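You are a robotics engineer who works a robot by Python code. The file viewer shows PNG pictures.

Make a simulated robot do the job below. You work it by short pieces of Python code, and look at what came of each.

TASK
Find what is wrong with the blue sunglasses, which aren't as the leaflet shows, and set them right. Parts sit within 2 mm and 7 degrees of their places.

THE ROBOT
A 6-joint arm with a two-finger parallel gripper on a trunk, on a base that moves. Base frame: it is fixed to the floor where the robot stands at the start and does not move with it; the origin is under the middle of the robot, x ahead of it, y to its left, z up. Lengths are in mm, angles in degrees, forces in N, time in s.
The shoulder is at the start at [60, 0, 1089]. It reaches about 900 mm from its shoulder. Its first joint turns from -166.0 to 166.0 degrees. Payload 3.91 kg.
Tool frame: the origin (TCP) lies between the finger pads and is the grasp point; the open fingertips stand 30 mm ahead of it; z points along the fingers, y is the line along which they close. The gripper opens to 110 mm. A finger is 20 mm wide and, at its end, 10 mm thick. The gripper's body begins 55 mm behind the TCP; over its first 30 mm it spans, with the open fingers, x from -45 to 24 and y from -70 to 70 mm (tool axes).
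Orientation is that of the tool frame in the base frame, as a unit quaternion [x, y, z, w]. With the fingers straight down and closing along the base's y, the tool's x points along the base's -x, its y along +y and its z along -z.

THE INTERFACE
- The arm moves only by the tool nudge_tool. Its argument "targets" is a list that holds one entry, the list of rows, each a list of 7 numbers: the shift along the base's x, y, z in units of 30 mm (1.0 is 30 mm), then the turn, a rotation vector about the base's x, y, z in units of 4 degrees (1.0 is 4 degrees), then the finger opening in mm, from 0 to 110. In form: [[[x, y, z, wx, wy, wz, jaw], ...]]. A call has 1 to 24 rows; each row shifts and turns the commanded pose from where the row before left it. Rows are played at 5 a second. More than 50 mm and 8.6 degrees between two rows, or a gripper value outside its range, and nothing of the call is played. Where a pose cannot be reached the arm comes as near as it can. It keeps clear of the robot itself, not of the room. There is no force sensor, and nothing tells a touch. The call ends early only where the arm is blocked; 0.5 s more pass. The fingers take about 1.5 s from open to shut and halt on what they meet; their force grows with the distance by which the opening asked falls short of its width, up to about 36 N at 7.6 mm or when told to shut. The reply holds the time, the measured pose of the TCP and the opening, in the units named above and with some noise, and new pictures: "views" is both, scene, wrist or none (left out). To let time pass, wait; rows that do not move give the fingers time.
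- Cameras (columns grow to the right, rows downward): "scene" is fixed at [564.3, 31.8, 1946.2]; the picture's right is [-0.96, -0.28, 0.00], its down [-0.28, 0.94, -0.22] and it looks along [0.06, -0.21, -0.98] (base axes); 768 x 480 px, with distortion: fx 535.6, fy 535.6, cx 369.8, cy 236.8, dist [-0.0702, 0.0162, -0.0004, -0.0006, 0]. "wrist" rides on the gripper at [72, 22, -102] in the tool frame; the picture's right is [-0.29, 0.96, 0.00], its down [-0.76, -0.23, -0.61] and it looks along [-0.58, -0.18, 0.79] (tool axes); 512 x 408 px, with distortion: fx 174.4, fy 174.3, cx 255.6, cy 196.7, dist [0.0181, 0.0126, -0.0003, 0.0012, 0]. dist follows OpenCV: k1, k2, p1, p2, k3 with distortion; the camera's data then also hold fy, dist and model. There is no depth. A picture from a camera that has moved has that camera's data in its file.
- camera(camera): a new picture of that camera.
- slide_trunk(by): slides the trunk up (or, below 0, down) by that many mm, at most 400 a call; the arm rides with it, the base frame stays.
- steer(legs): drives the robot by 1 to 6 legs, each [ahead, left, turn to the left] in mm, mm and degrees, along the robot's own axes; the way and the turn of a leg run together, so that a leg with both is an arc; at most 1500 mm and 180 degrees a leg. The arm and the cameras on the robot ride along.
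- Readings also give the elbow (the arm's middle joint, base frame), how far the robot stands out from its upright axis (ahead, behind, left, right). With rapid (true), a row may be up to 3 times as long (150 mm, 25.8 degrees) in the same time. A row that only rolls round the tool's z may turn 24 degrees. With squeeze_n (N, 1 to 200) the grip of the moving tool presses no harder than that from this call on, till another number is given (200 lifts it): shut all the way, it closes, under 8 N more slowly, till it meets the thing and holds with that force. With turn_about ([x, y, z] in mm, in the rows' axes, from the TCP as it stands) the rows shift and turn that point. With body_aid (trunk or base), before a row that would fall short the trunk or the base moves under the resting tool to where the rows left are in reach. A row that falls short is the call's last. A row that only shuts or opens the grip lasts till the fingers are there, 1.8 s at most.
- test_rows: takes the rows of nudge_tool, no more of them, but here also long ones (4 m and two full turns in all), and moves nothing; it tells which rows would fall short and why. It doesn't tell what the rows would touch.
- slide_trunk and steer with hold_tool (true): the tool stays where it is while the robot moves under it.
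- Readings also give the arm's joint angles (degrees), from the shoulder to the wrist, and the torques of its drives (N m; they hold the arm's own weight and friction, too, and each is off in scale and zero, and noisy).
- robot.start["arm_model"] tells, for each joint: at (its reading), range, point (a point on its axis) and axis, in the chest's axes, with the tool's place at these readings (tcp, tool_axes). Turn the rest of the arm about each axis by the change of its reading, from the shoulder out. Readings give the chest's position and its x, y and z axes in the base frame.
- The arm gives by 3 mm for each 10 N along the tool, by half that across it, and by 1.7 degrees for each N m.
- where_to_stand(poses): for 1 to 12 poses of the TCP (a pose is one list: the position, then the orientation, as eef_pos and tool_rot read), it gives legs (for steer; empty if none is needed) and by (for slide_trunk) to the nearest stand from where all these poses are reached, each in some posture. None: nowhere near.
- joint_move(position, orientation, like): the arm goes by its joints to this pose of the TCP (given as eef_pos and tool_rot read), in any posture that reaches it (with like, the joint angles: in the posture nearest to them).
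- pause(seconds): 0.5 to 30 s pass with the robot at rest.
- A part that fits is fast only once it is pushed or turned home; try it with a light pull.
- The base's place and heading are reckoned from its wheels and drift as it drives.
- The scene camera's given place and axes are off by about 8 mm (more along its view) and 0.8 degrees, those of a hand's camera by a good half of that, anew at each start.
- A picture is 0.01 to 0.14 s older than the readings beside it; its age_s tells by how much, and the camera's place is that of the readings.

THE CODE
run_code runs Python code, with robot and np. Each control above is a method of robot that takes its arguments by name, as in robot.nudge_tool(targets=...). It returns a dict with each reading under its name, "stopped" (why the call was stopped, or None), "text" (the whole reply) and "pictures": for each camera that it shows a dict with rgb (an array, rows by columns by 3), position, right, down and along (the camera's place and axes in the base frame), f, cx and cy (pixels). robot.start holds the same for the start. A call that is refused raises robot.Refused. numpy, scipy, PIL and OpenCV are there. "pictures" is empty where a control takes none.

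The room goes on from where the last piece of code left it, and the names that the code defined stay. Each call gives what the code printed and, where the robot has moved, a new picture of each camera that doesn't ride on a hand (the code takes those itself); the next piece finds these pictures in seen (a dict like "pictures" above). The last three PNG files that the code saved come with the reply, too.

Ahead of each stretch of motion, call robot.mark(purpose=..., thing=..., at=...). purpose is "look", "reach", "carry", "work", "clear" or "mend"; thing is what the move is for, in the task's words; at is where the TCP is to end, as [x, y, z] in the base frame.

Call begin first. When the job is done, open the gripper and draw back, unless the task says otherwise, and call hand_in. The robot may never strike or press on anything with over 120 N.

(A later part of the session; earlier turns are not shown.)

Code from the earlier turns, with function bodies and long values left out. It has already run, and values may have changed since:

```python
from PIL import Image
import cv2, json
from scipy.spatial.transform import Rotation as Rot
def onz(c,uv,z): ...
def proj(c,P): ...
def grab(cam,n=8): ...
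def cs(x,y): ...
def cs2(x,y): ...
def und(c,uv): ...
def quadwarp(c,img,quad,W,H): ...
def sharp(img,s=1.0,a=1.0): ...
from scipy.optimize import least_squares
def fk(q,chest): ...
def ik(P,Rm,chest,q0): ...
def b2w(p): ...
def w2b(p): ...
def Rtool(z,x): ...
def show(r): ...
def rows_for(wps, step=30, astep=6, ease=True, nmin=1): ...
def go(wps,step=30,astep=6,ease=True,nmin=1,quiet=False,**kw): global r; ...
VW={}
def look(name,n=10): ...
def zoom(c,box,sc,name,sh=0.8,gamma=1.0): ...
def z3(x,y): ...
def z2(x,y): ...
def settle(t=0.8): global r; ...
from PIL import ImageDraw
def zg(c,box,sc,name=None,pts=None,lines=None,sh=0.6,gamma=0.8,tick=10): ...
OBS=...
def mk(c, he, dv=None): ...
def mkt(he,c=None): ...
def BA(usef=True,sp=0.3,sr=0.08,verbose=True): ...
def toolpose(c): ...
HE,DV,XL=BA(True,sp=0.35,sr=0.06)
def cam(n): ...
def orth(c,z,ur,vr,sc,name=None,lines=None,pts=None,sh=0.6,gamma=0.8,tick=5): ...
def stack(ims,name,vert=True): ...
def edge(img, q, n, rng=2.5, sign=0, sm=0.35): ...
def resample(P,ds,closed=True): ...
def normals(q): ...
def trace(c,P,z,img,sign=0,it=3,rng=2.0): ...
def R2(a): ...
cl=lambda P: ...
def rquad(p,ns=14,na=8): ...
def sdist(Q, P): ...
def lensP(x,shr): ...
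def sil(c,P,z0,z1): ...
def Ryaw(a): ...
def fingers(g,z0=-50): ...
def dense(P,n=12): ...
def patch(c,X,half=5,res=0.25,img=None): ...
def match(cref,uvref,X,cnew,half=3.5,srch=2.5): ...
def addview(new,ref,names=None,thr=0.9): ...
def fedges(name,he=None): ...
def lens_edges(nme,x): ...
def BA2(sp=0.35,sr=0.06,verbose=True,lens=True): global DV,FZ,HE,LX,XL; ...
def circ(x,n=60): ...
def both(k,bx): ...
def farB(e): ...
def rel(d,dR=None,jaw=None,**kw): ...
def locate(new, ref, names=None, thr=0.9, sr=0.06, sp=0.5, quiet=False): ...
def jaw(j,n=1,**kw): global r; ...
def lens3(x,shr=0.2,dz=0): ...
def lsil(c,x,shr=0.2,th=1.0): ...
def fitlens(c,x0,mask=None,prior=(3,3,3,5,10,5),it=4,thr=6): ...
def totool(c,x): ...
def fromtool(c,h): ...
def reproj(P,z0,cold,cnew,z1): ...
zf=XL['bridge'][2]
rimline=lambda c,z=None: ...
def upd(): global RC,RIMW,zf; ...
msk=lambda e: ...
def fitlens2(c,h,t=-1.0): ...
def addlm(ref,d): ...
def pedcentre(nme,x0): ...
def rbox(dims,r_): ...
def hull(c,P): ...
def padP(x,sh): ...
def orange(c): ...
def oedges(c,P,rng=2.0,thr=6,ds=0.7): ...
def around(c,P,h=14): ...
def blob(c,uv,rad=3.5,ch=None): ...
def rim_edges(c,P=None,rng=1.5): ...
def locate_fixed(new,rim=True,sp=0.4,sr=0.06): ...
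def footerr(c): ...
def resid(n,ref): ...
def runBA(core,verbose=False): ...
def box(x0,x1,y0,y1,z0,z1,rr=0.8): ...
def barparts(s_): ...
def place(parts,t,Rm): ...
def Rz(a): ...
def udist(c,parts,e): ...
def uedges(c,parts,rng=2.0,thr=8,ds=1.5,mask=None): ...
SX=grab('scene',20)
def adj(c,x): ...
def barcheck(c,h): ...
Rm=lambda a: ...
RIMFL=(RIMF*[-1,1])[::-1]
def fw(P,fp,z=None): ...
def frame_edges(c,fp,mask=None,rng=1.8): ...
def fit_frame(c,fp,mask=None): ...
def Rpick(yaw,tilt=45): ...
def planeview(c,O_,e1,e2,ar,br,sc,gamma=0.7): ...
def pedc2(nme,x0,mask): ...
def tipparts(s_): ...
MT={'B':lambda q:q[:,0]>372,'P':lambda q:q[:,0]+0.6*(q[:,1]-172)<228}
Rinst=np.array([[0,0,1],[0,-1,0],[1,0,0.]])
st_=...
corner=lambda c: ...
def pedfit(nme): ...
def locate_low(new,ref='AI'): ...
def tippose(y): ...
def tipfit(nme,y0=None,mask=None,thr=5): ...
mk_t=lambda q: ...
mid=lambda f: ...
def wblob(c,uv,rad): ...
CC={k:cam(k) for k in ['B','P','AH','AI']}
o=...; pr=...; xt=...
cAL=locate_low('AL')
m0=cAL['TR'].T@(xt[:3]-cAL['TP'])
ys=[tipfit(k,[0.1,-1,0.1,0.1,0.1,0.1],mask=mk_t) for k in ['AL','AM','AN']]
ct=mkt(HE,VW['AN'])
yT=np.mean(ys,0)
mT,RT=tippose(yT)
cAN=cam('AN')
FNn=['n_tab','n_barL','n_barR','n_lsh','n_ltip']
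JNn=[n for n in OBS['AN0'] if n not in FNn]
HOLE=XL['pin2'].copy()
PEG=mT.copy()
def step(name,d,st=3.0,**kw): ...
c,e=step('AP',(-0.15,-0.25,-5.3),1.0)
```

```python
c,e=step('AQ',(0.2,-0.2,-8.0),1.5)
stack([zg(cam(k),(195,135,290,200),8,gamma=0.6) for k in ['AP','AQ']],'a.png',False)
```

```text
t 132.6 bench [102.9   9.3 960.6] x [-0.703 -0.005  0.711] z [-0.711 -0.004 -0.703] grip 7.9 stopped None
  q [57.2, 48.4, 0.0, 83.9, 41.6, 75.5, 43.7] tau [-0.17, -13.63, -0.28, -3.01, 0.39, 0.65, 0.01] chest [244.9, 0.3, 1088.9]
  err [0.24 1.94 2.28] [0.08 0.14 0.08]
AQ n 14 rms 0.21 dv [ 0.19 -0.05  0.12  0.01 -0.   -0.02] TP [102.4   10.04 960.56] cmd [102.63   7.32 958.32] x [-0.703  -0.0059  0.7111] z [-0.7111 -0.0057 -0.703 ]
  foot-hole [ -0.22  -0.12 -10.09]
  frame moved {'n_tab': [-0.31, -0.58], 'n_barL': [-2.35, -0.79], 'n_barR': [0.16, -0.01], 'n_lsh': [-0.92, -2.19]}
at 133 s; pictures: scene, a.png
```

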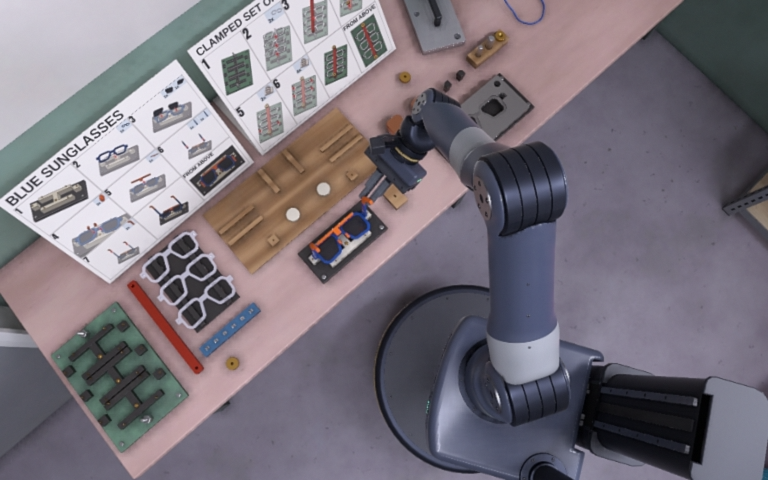

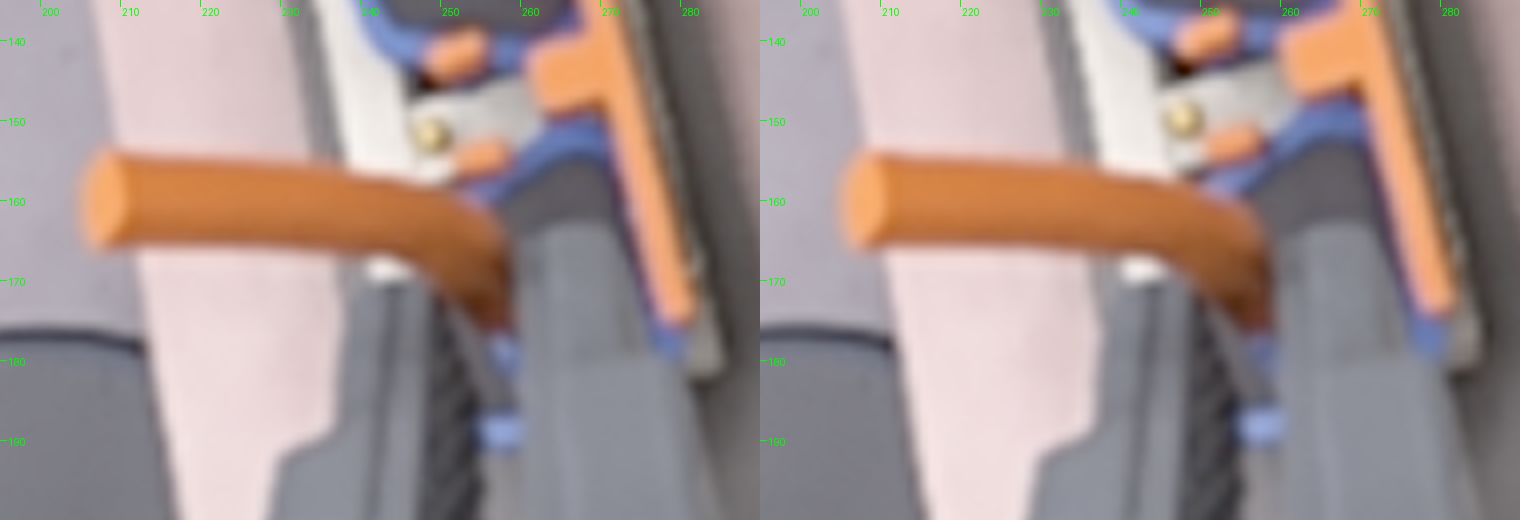

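```python
ims=[]
for k in ['AO','AQ']:
    c=cam(k); ims.append(zg(c,(165,0,295,150),6,gamma=0.6,pts=proj(c,[XL[n] for n in FNn+['n_screwL','n_plBL']])))
stack(ims,'a.png',False)
for k in ['AO','AP','AQ']:
    c=cam(k); out={}
    for n in FNn:
        uv,sc=match(cam('AN0'),OBS['AN0'][n],XL[n],c,half=6,srch=7)
        out[n]=(None if uv is None else (onz(c,uv,XL[n][2])[0]-XL[n])[:2].round(2).tolist(),round(float(sc),2))
    print(k,out)
```

```text
AO {'n_tab': ([0.07, -0.21], 0.99), 'n_barL': ([0.25, 0.15], 1.0), 'n_barR': ([0.58, 0.14], 0.98), 'n_lsh': ([0.01, -0.01], 1.0), 'n_ltip': ([0.4, 0.19], 0.99)}
AP {'n_tab': ([-0.18, -0.49], 0.99), 'n_barL': ([0.03, -0.32], 0.99), 'n_barR': ([-0.01, 0.08], 0.98), 'n_lsh': ([0.31, -0.3], 1.0), 'n_ltip': ([2.59, 0.66], 0.91)}
AQ {'n_tab': ([0.05, -0.98], 0.97), 'n_barL': ([-2.28, -0.96], 0.98), 'n_barR': ([0.2, 0.04], 0.98), 'n_lsh': ([-1.1, -2.15], 0.99), 'n_ltip': ([-4.51, -6.63], 0.22)}
at 133 s; pictures: a.png
```

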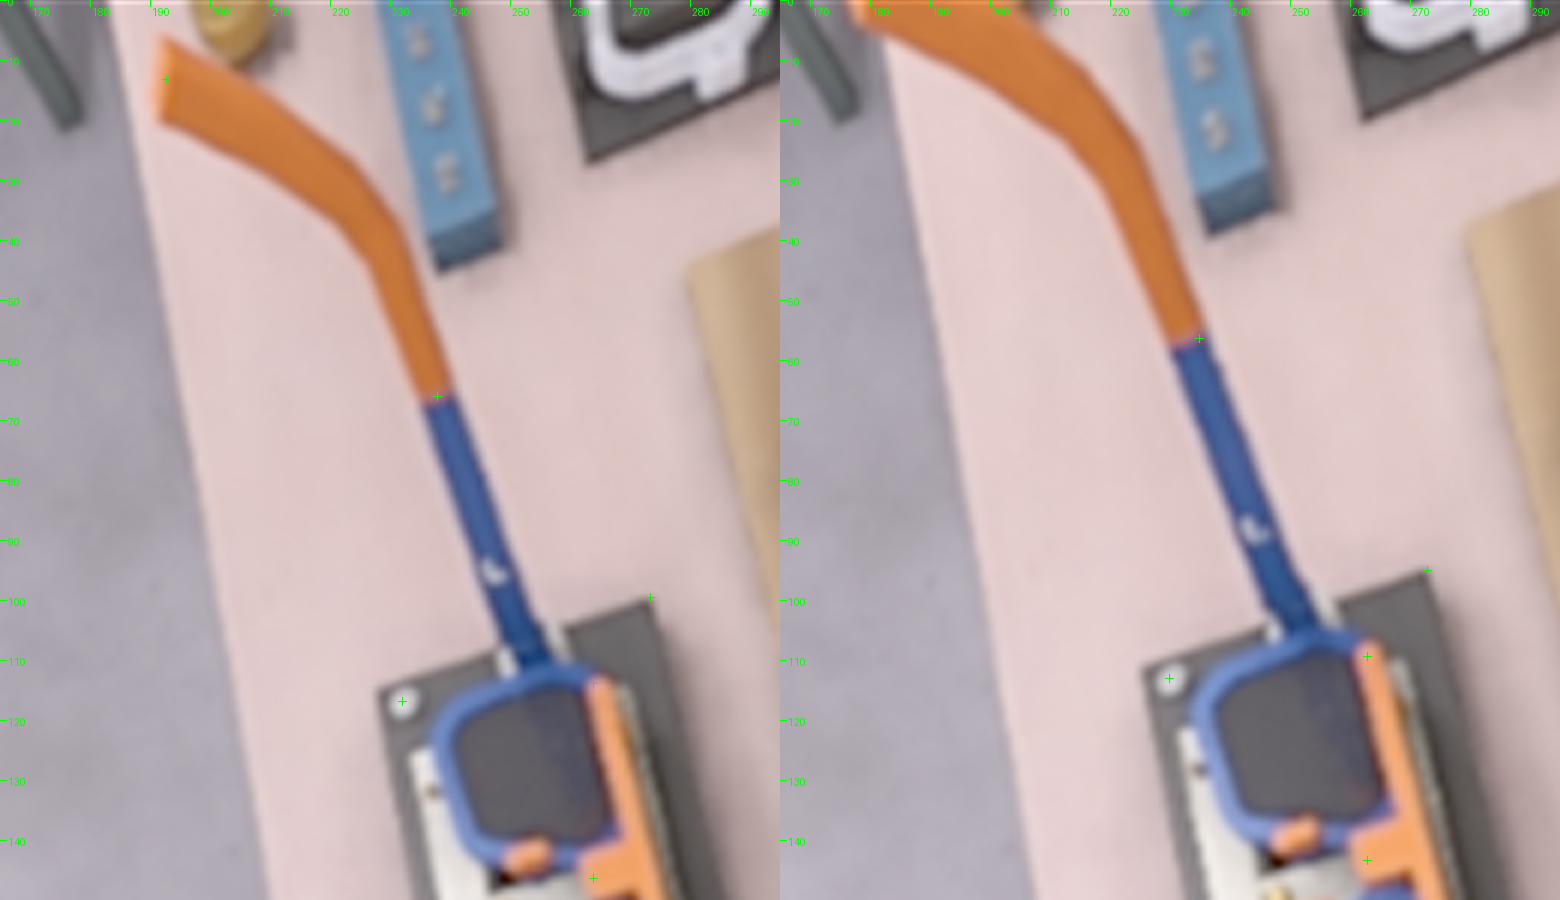

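```python
def assembly(xb_,xi_):
    return place(barparts([103.3,4.7,7.2,15.4,12.4]),np.r_[xb_[:2],zf],Rz(xb_[2])), place(tipparts(st_),xi_[:3],Rz(xi_[3])@Rinst)
def rig(P,y):
    C0=np.array([77,10,837.]); return Rot.from_rotvec(np.radians(y[3:])).apply(P-C0)+C0+y[:3]
def lens_e(c,P):
    q=proj(c,P); n=normals(q); n*=np.sign(((q-q.mean(0))*n).sum(1).mean()); f_=c['rgb'].astype(float); off,st=edge(f_[...,2]-0.5*f_[...,0],q,n,2.0,1); e=q+off[:,None]*n
    outs=(e+1.2*n).round().astype(int); b=f_[outs[:,1],outs[:,0]]; return e[(st>12)&(b[:,2]-b[:,0]>35)]
cO_=cam('AO'); xb_=np.array([8.3,27.3,0.5]); xi_=np.array([-61.5,8.3,923.5,0.5]); fp_=np.array([8.3,15,0.5])
mb=lambda q:(q[:,1]<176)&~((q[:,0]<263)&(q[:,1]<150)&(q[:,1]>135))
for it in range(3):
    b_,t_=assembly(xb_,xi_); eb=uedges(cO_,b_,2.0,ds=1.2,mask=mb); et=uedges(cO_,t_,3.0 if it==0 else 1.5,ds=2); el=lens_e(cO_,fw(RIMFL,fp_))
    xb_=least_squares(lambda x:udist(cO_,assembly(x,xi_)[0],eb),xb_,loss='soft_l1',f_scale=0.2).x
    xi_=least_squares(lambda x:udist(cO_,assembly(xb_,x)[1],et),xi_,loss='soft_l1',f_scale=0.2).x
    fp_=least_squares(lambda x:sdist(el,proj(cO_,fw(RIMFL,x))),fp_,loss='soft_l1',f_scale=0.2).x
print(xb_.round(2),xi_.round(2),fp_.round(2))
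b0,t0=assembly(xb_,xi_); l0=fw(RIMFL,fp_)
def asmfit(nme,y=None):
    c=cam(nme); y=np.full(6,0.05) if y is None else np.array(y,float)
    for it in range(4):
        rg=3.0 if it==0 else 1.5
        eb=uedges(c,[rig(p_,y) for p_ in b0],rg,ds=1.2,mask=mb); et=uedges(c,[rig(p_,y) for p_ in t0],rg,ds=2); el=lens_e(c,rig(l0,y))
        o=least_squares(lambda y:np.r_[udist(c,[rig(p_,y) for p_ in b0],eb)/.4,udist(c,[rig(p_,y) for p_ in t0],et)/.4,sdist(el,proj(c,rig(l0,y)))/.4,y/np.array([2,2,1,3,3,3])],y,loss='soft_l1'); y=o.x
    print(nme,'shift at hinge',y[:3].round(2),'turn',y[3:].round(2),'sd',np.sqrt(np.diag(np.linalg.inv(o.jac.T@o.jac))).round(2),'pin',rig(np.array([[77.15,9.85,935]]),y).round(2),'left hinge',rig(np.array([[-61.5,8.3,837]]),y).round(2)); return y
asmfit('AO'); asmfit('AP'); yQ=asmfit('AQ',[0,0,0,0,1.4,0.5])
c=cam('AQ'); zg(c,(165,0,300,200),6,'a.png',gamma=0.6,lines=[cl(hull(c,rig(p_,yQ))) for p_ in b0+t0]+[cl(proj(c,rig(l0,yQ)))])
SQ=grab('scene',20)
stack([zg(k,(295,185,395,285),8,gamma=0.7) for k in (SX,SQ)],'b.png',False)
```

```text
[ 6.75 26.68  1.21] [-63.35   8.47 922.89   0.79] [ 8.25 15.92  0.06]
AO shift at hinge [-0.18 -0.21  0.16] turn [ 0.09 -0.28 -0.09] sd [0.23 0.22 0.24 0.1  0.2  0.14] pin [[ 76.49   9.49 935.16]] left hinge [[-61.69   8.31 836.49]]
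AP shift at hinge [-0.33 -0.14 -0.07] turn [ 0.04 -0.15  0.12] sd [0.24 0.22 0.27 0.1  0.2  0.14] pin [[ 76.55   9.64 934.93]] left hinge [[-61.83   7.86 836.55]]
AQ shift at hinge [-0.7  -0.04 -1.72] turn [0.54 1.87 0.41] sd [0.28 0.21 0.33 0.11 0.19 0.14] pin [[ 79.65   8.89 933.21]] left hinge [[-62.11   7.26 839.78]]
at 133 s; pictures: a.png, b.png
```

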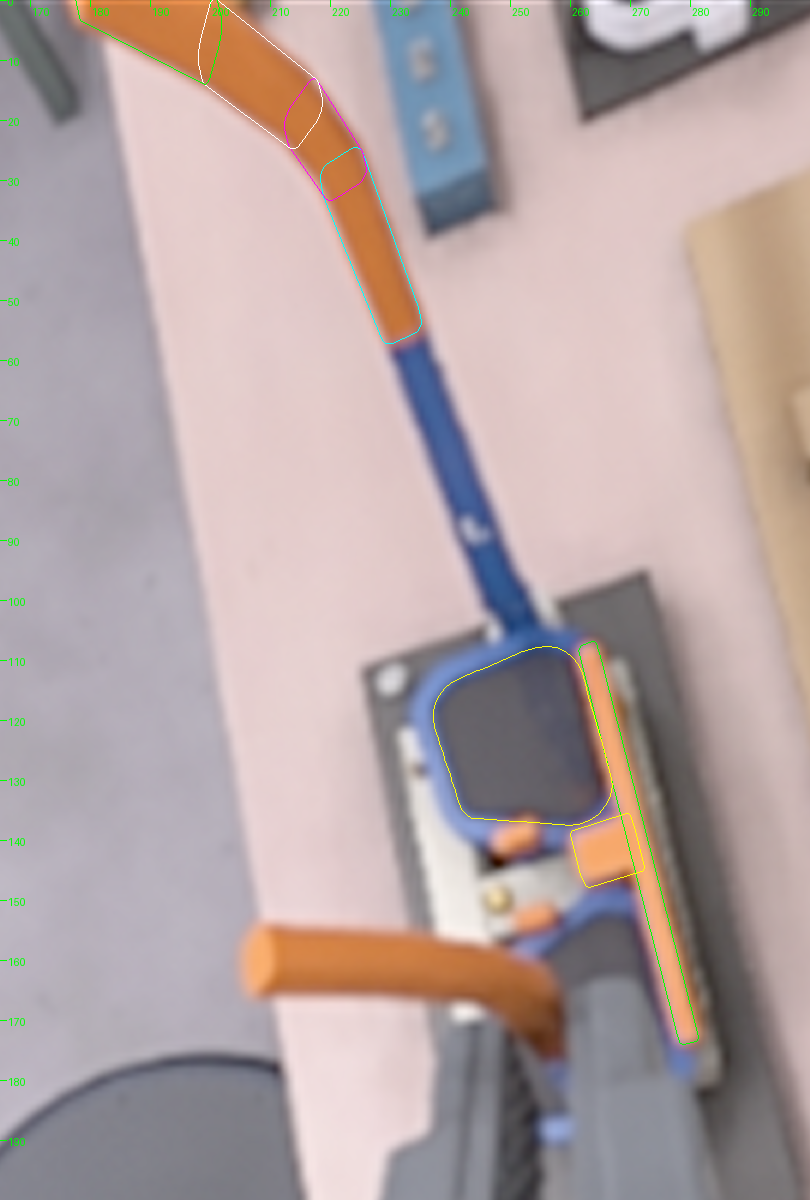

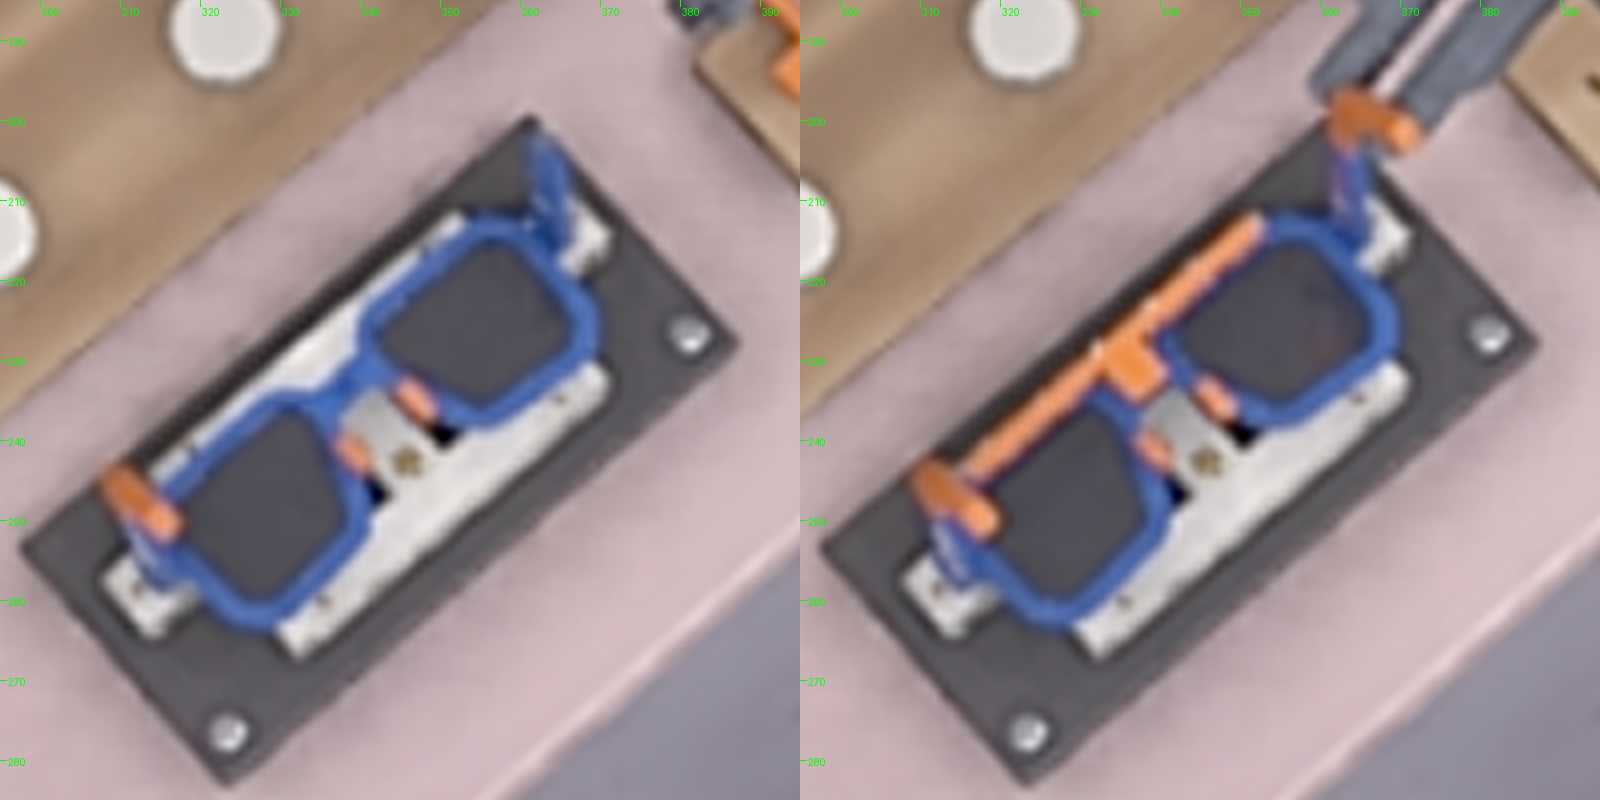

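```python
import inspect
c=look('AQ2',16)
DV['AQ2']=DV['AQ']
c=cam('AQ2')
Image.fromarray(cv2.resize(c['rgb'],None,fx=2,fy=2,interpolation=cv2.INTER_CUBIC)).save('/tmp/a.png')
ims=[zg(cam(n),(225,140,295,230),8,None,gamma=0.7) for n in ('AO','AP','AQ2')]
W=sum(i.width for i in ims); im=Image.new('RGB',(W,ims[0].height)); x=0
for i in ims: im.paste(i,(x,0)); x+=i.width
im.save('/tmp/b.png')
print(list(VW.keys()))
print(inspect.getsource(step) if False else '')
print(HOLE,PEG,mT,st_, c['TP'],c['TR'])
S=grab('scene',16)
Image.fromarray(S['rgb']).resize((1536,960),Image.BICUBIC).save('/tmp/c.png')
```

```text
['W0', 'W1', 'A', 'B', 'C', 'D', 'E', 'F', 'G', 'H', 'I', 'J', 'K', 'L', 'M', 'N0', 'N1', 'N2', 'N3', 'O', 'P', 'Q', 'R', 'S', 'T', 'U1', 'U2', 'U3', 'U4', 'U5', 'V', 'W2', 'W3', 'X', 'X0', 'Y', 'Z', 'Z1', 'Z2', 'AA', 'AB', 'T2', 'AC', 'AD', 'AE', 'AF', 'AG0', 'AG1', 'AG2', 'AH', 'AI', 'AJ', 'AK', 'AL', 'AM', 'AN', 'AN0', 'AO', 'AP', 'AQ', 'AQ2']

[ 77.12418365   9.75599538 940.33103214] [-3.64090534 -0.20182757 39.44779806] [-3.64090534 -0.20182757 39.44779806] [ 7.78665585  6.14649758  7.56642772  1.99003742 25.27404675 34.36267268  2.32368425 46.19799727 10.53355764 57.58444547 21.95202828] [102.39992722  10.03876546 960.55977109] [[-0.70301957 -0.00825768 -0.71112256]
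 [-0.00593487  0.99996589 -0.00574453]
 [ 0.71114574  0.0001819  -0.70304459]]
at 133 s; pictures: a.png, b.png, c.png
```

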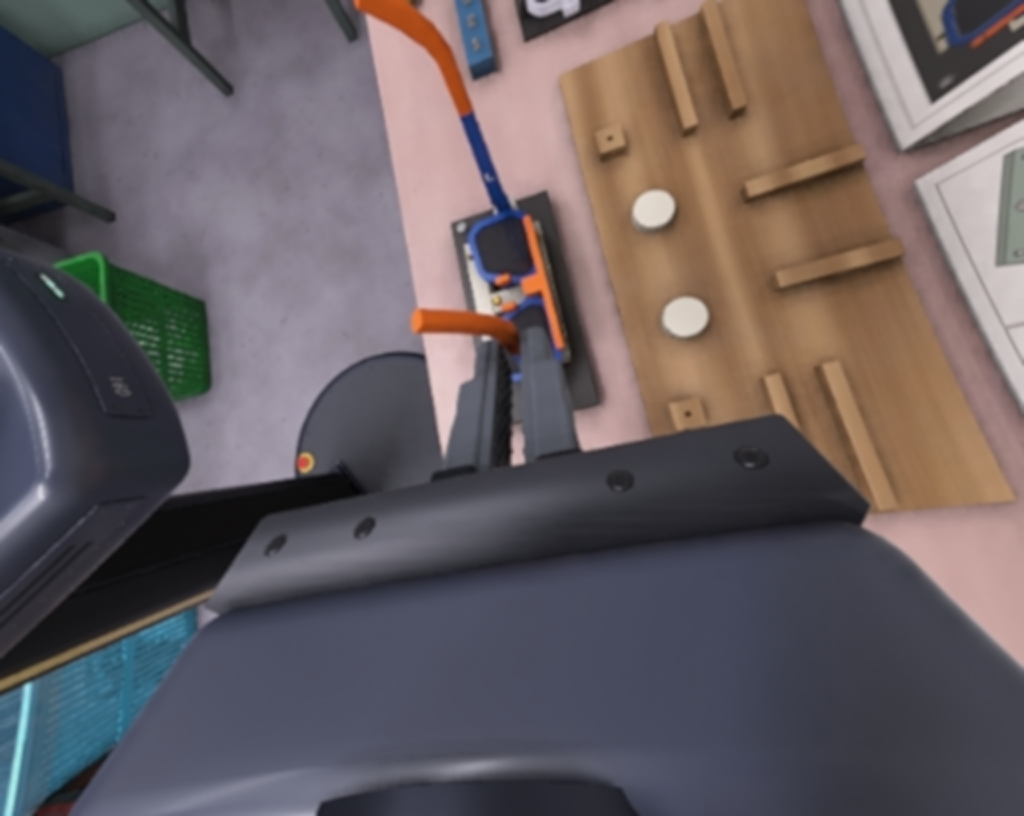

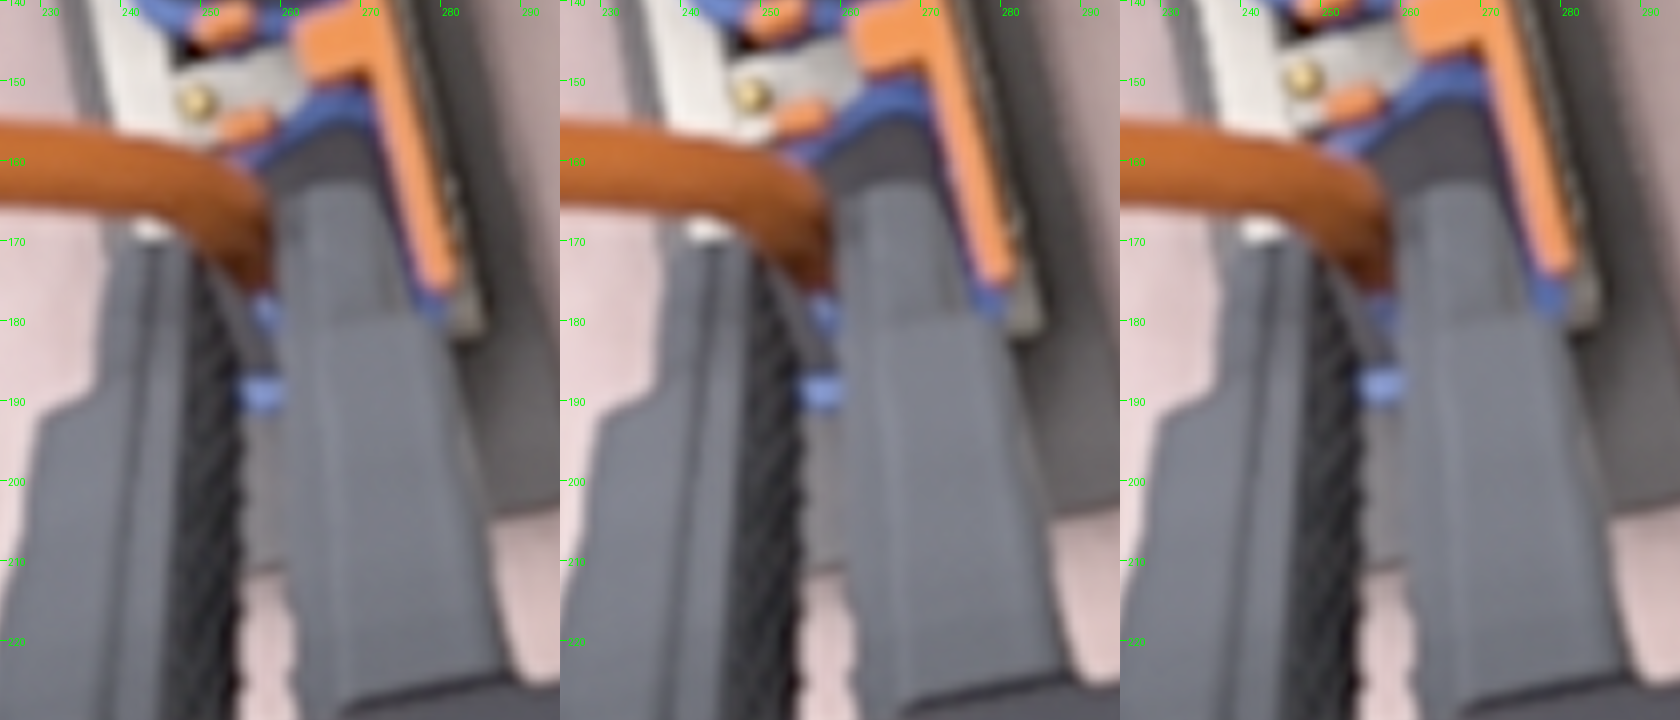

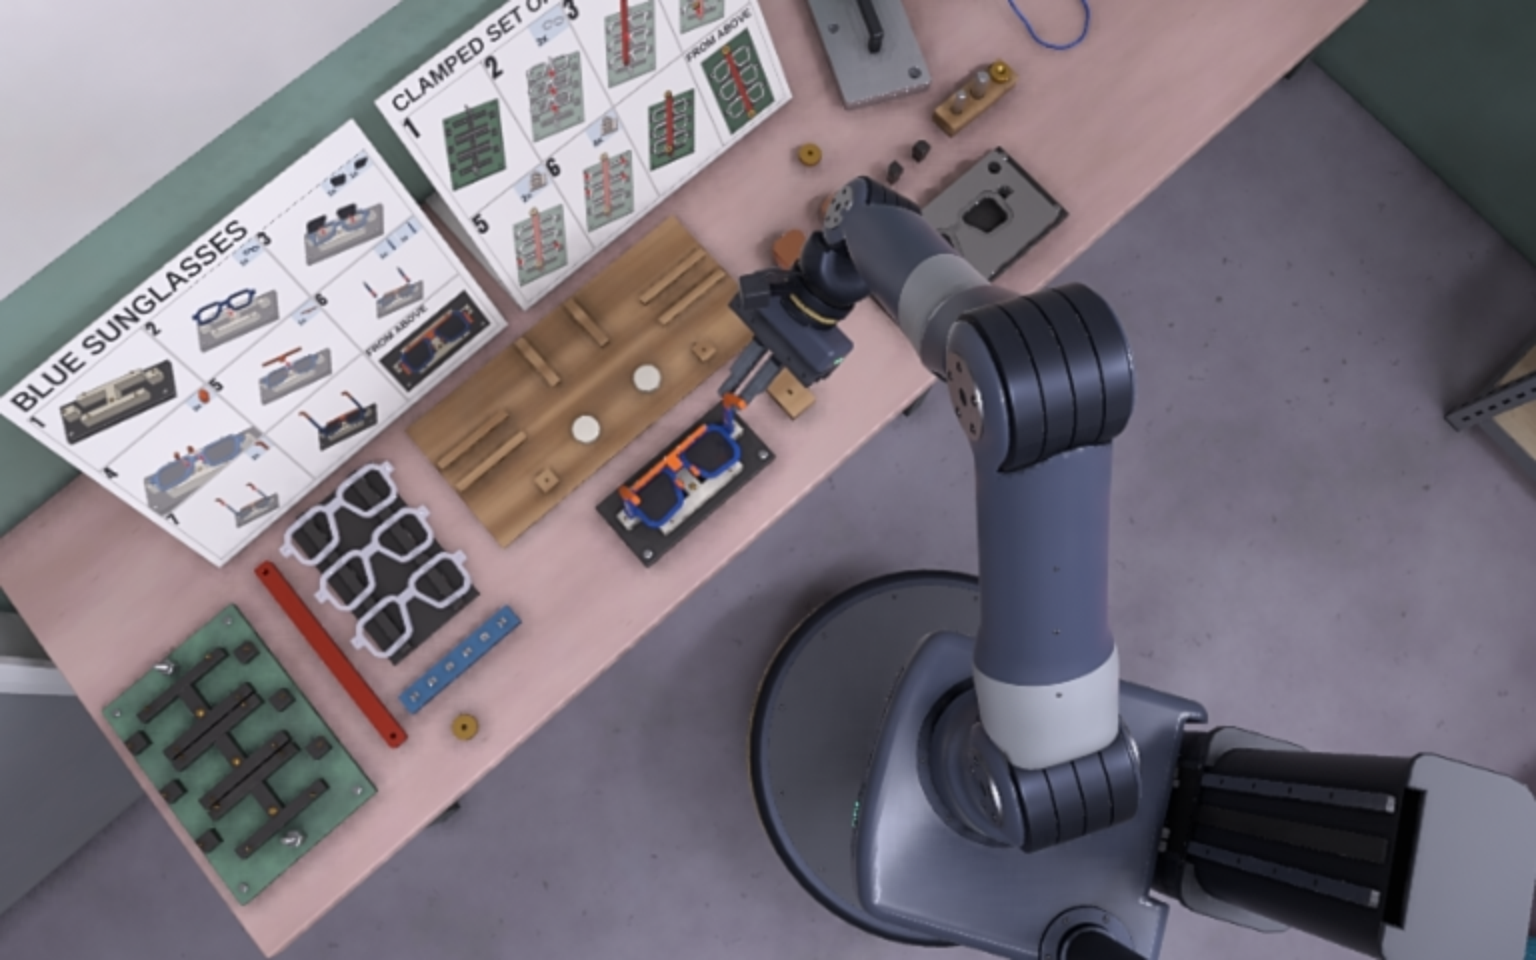

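```python
def hs(ims,name):
    W=sum(i.width for i in ims); im=Image.new('RGB',(W,max(i.height for i in ims))); x=0
    for i in ims: im.paste(i,(x,0)); x+=i.width
    im.save(name)
c=cam('AQ2')
print(c['position'], w2b(c['position']))
def pj(c,P): return proj(c,np.array(P,float))
for n in ('AN0','AO','AP','AQ2'):
    c=cam(n); print(n,c['TP'].round(2),'pin top',pj(c,HOLE).round(1),'shoulder',pj(c,[77.1,9.8,922.3]).round(1),'hinge',pj(c,[77,9.8,838]).round(1),'mouth',pj(c,c['TP']+c['TR']@PEG).round(1))
c=cam('AQ2')
for P in ([80.5,9.3,939],[80.2,10,930.2],[77.1,10,930.2],[80,9.3,921],[81.5,9.3,921],[77.1,9.8,921],[78.6,9.8,921]): print(P,pj(c,P).round(1))
ims=[zg(cam(n),(246,164,268,196),18,None,gamma=0.6,tick=2,sh=0.8) for n in ('AN0','AO','AP','AQ2')]
hs(ims,'/tmp/a.png')
np.set_printoptions(linewidth=200)
for n in ('AO','AP','AQ2'):
    a=VW[n]['rgb'].astype(int); print(n); print((a[170:192,252:263,2]-a[170:192,252:263,0]))
```

```text
[ 124.09726683   31.93816962 1087.91391953] [ 117.46496447 -595.53742243 1087.91391953]
AN0 [102.92  11.13 987.35] pin top [[260.5 177.4]] shoulder [[263.5 180.9]] hinge [[272.2 191.7]] mouth [[258.3 173.5]]
AO [102.78  10.46 972.98] pin top [[258.5 173.9]] shoulder [[261.8 178.1]] hinge [[271.5 190.3]] mouth [[258.3 173.5]]
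AP [102.28  10.5  967.99] pin top [[257.5 173.2]] shoulder [[261.  177.5]] hinge [[271.1 190.1]] mouth [[258.3 173.5]]
AQ2 [102.4   10.04 960.56] pin top [[256.3 170.8]] shoulder [[260.1 175.6]] hinge [[270.8 189.2]] mouth [[258.3 173.5]]
[80.5, 9.3, 939] [[256.9 174.9]]
[80.2, 10, 930.2] [[259.4 176.7]]
[77.1, 10, 930.2] [[258.8 173.6]]
[80, 9.3, 921] [[260.4 178.8]]
[81.5, 9.3, 921] [[260.7 180.2]]
[77.1, 9.8, 921] [[260.3 175.9]]
[78.6, 9.8, 921] [[260.6 177.3]]
AO
[[-64 -62 -59 -56 -53 -46 -35 -20  -7   3   8]
 [-54 -54 -52 -51 -49 -44 -34 -19  -5   4   9]
 [-42 -44 -44 -44 -44 -42 -33 -19  -5   4   9]
 [-29 -33 -37 -40 -41 -41 -34 -20  -6   5  10]
 [-18 -23 -29 -36 -40 -40 -34 -21  -7   4   9]
 [-10 -15 -22 -30 -35 -34 -28 -18  -5   5  10]
 [ -4  -7 -14 -21 -23 -19 -12  -5   1   7  10]
 [ -1  -3  -6  -9  -7   3  12  15  14  12  12]
 [  0   1  -1   0   7  22  34  35  27  18  13]
 [  0   1   2   5  13  30  45  46  36  23  15]
 [  0   1   2   5  13  28  42  46  37  24  16]
 [  0   1   2   3   9  19  31  36  31  23  16]
 [  0   0   1   3   6  11  19  23  22  19  14]
 [  0   0   1   1   4   5  10  14  15  15  14]
 [  0   0   0   2   2   4   6   9  11  12  13]
 [  0   1   2   3   4   6   8  10  11  13  13]
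 [  1   1   4   8  13  17  18  19  17  15  14]
 [  2   4   9  19  28  36  38  35  30  21  16]
 [  2   5  14  29  47  58  62  56  43  28  19]
 [  2   5  16  34  55  70  74  67  49  31  19]
 [  1   5  14  31  51  67  71  63  46  29  18]
 [  1   3   9  23  38  50  53  47  34  22  16]]
AP
[[-65 -63 -60 -56 -52 -46 -34 -19  -5   3   7]
 [-54 -55 -52 -51 -48 -44 -34 -19  -5   4   9]
 [-42 -44 -44 -45 -45 -43 -35 -19  -5   4  10]
 [-29 -33 -36 -40 -43 -42 -35 -22  -7   4  10]
 [-17 -23 -29 -36 -40 -41 -36 -24  -8   3   9]
 [ -9 -14 -22 -30 -34 -35 -30 -20  -7   4  10]
 [ -3  -6 -13 -19 -22 -19 -14  -8   0   7  10]
 [  0  -2  -5  -7  -3   5  11  12  12  12  12]
 [  1   1   0   3  11  25  35  33  25  18  14]
 [  1   1   3   6  18  34  47  46  35  22  15]
 [  0   1   2   6  17  32  47  49  38  25  16]
 [  0   0   2   5  12  24  37  41  34  24  17]
 [ -1   0   1   3   7  14  24  28  26  20  16]
 [ -1   0   1   2   4   7  13  18  19  16  15]
 [  0   0   1   2   4   6   8  12  14  14  13]
 [  1   1   2   4   6   9  11  13  15  15  14]
 [  1   2   5  10  16  21  24  25  23  18  16]
 [  1   3  11  21  34  44  47  45  35  25  18]
 [  2   6  15  32  52  66  70  64  48  30  19]
 [  2   5  16  36  58  74  78  69  51  32  21]
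 [  2   4  13  30  51  66  69  60  44  28  18]
 [  2   2   9  20  34  43  46  41  30  21  16]]
AQ2
[[-64 -63 -60 -56 -52 -45 -34 -20  -6   3   8]
 [-54 -54 -52 -50 -48 -43 -34 -20  -5   4   9]
 [-43 -44 -44 -44 -44 -42 -35 -20  -5   4   9]
 [-30 -33 -36 -39 -42 -42 -35 -22  -6   4  10]
 [-17 -22 -28 -35 -40 -41 -36 -23  -8   3  10]
 [ -9 -14 -21 -29 -34 -35 -31 -20  -6   4   9]
 [ -3  -7 -13 -19 -21 -20 -16  -9  -1   7  10]
 [ -1  -2  -4  -6  -4   2   6   9  10  11  12]
 [  1   1   1   4  12  21  27  25  21  16  13]
 [  0   1   3   8  17  28  35  34  26  19  14]
 [  0   1   3   6  14  25  33  35  28  20  15]
 [  0   0   2   4   9  17  25  29  26  20  15]
 [  0   0   1   2   5  11  17  21  21  17  15]
 [  0   0   1   2   4   7  11  15  16  15  14]
 [  0   0   1   3   5   8  11  14  15  15  14]
 [  1   1   3   8  12  17  21  23  21  19  15]
 [  1   3   8  18  28  36  40  40  34  25  18]
 [  1   5  14  30  46  58  63  59  47  32  21]
 [  1   6  16  36  57  70  75  69  53  34  21]
 [  2   6  15  33  54  67  70  63  46  30  19]
 [  2   3  11  24  39  49  52  44  33  23  17]
 [  2   3   5  13  20  27  28  24  20  16  15]]
at 133 s; pictures: a.png
```

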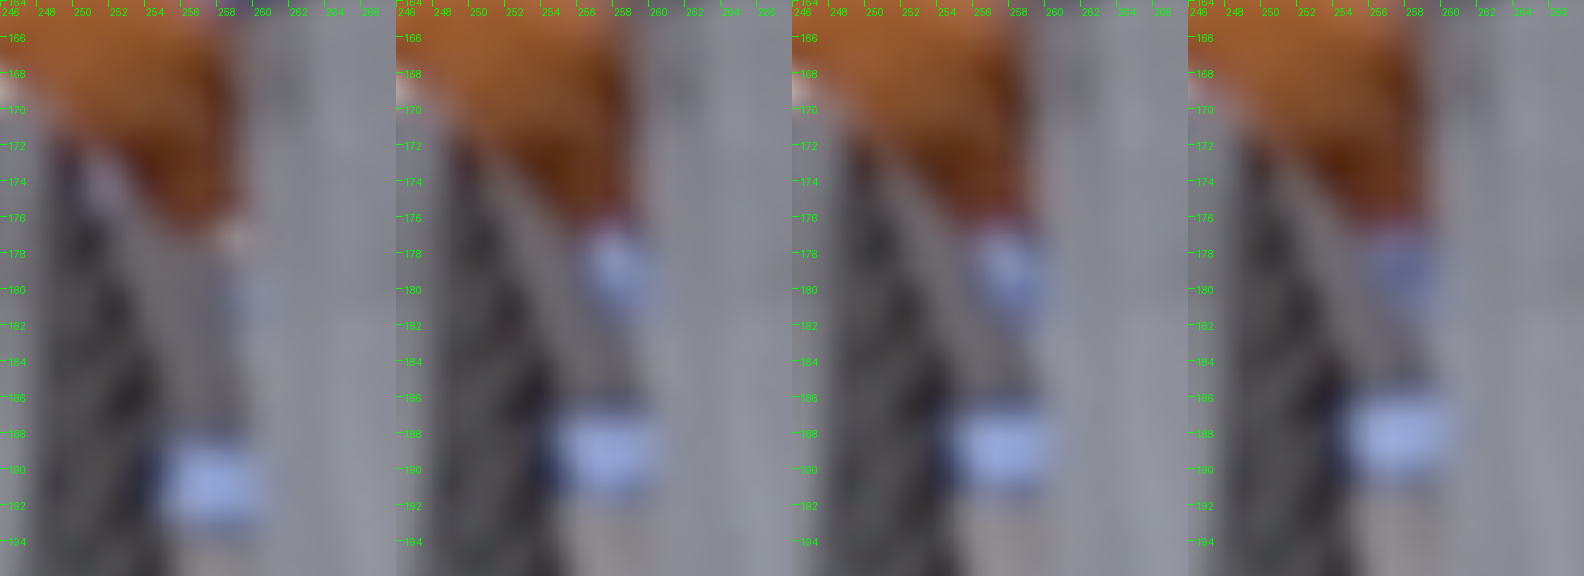

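```python
def around_pt(n,P,half,sc,gamma=0.75):
    c=cam(n); q=proj(c,np.array(P,float))[0]
    im=zg(c,(q[0]-half,q[1]-half,q[0]+half,q[1]+half),sc,None,gamma=gamma)
    ImageDraw.Draw(im).text((30,30),n+' '+str(c['position'].round(0)),fill=(255,255,0)); return im
for n in VW:
    try:
        c=cam(n); q=proj(c,np.array([77,9.8,838.]))[0]; print(n,c['position'].round(0),q.round(0),round(np.linalg.norm(c['position']-[77,9.8,838])))
    except Exception as e: print(n,e)
```

```text
W0 [ 333. -442. 1320.] [289. 225.] 709
W1 [ 203. -235. 1321.] [274. 172.] 556
A [   4.  -84. 1135.] [232. 145.] 320
B [   4.    5. 1011.] [179. 100.] 187
C [ 124.   97. 1000.] [380.  93.] 191
D [132.  92. 960.] [415. 105.] 157
E [132.  95. 953.] [429. 106.] 153
F [134.  94. 952.] [427. 110.] 153
G [134.  93. 951.] [427. 110.] 152
H [134.  93. 964.] [411. 106.] 162
I [116. -23. 982.] [237. 144.] 153
J [117. -23. 977.] [236. 147.] 148
K [117. -23. 975.] [237. 147.] 147
L [117. -22. 976.] [238. 147.] 147
M [119. -22. 980.] [236. 142.] 151
N0 [119. -22. 973.] [236. 145.] 144
N1 [119. -22. 971.] [235. 146.] 143
N2 [119. -22. 970.] [235. 146.] 143
N3 [119. -23. 970.] [235. 146.] 142
O [ 119.  -22. 1002.] [238. 132.] 172
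P [-34.  81. 972.] [  4627. -21544.] 188
Q [-33.  81. 952.] [  93663. -436493.] 173
R [-33.  81. 952.] [ 112816. -523233.] 173
S [-34.  81. 967.] [  8045. -38083.] 184
T [ 73. -23. 986.] [209.  73.] 151
U1 [ 73. -24. 980.] [205.  74.] 146
U2 [ 72. -23. 979.] [205.  73.] 145
U3 [ 73. -22. 975.] [205.  74.] 141
U4 [ 73. -23. 972.] [203.  73.] 138
U5 [ 73. -24. 971.] [203.  73.] 138
V [ 74. -23. 985.] [208.  73.] 151
W2 [ 74. -23. 979.] [206.  74.] 145
W3 [ 74. -24. 979.] [206.  74.] 145
X [152. -49. 996.] [364. 115.] 185
X0 [152. -49. 996.] [364. 115.] 185
Y [153. -59. 956.] [391. 134.] 156
Z [153. -61. 948.] [399. 142.] 152
Z1 [153. -61. 950.] [397. 140.] 152
Z2 [154. -60. 950.] [398. 139.] 152
AA [152. -60. 989.] [366. 121.] 183
AB [ 71.   7. 984.] [246.  39.] 146
T2 [ 73. -23. 986.] [209.  73.] 151
AC [ 71.   7. 976.] [245.  39.] 138
AD [ 72.   7. 971.] [245.  40.] 133
AE [ 71.   7. 971.] [245.  39.] 133
AF [ 85.  -1. 987.] [245.  82.] 150
AG0 [ 86.  -1. 980.] [245.  84.] 142
AG1 [ 85.  -1. 980.] [245.  84.] 142
AG2 [ 85.  -2. 980.] [244.  84.] 142
AH [131.  87. 918.] [ 868. -569.] 123
AI [  1.  96. 872.] [161. 315.] 119
AJ [  1.  95. 857.] [160. 284.] 116
AK [  0.  96. 855.] [159. 280.] 117
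AL [  1.  95. 857.] [160. 284.] 115
AM [ 16.  93. 910.] [139. 458.] 125
AN [ 125.   33. 1115.] [272. 192.] 282
AN0 [ 125.   33. 1115.] [272. 192.] 282
AO [ 124.   32. 1100.] [271. 190.] 268
AP [ 124.   32. 1095.] [271. 190.] 263
AQ [ 124.   32. 1088.] [271. 189.] 255
AQ2 [ 124.   32. 1088.] [271. 189.] 255
at 133 s; pictures: none, as the robot has not moved
```

```python
def grid(ims,nx,name):
    w,h=ims[0].size; ny=(len(ims)+nx-1)//nx
    im=Image.new('RGB',(w*nx,h*ny))
    for i,a in enumerate(ims): im.paste(a,((i%nx)*w,(i//nx)*h))
    im.save(name)
grid([around_pt(n,[70,9.8,836],45,6) for n in ('A','B','C','D','O','X')],3,'/tmp/a.png')
grid([around_pt(n,[70,9.8,836],60,4.5) for n in ('AI','AJ','AK','AM','AF','V')],3,'/tmp/b.png')
grid([around_pt(n,[-55,9.8,836],45,6) for n in ('A','B','P','Q','AH','AN')],3,'/tmp/c.png')
```

```text
at 133 s; pictures: a.png, b.png, c.png
```

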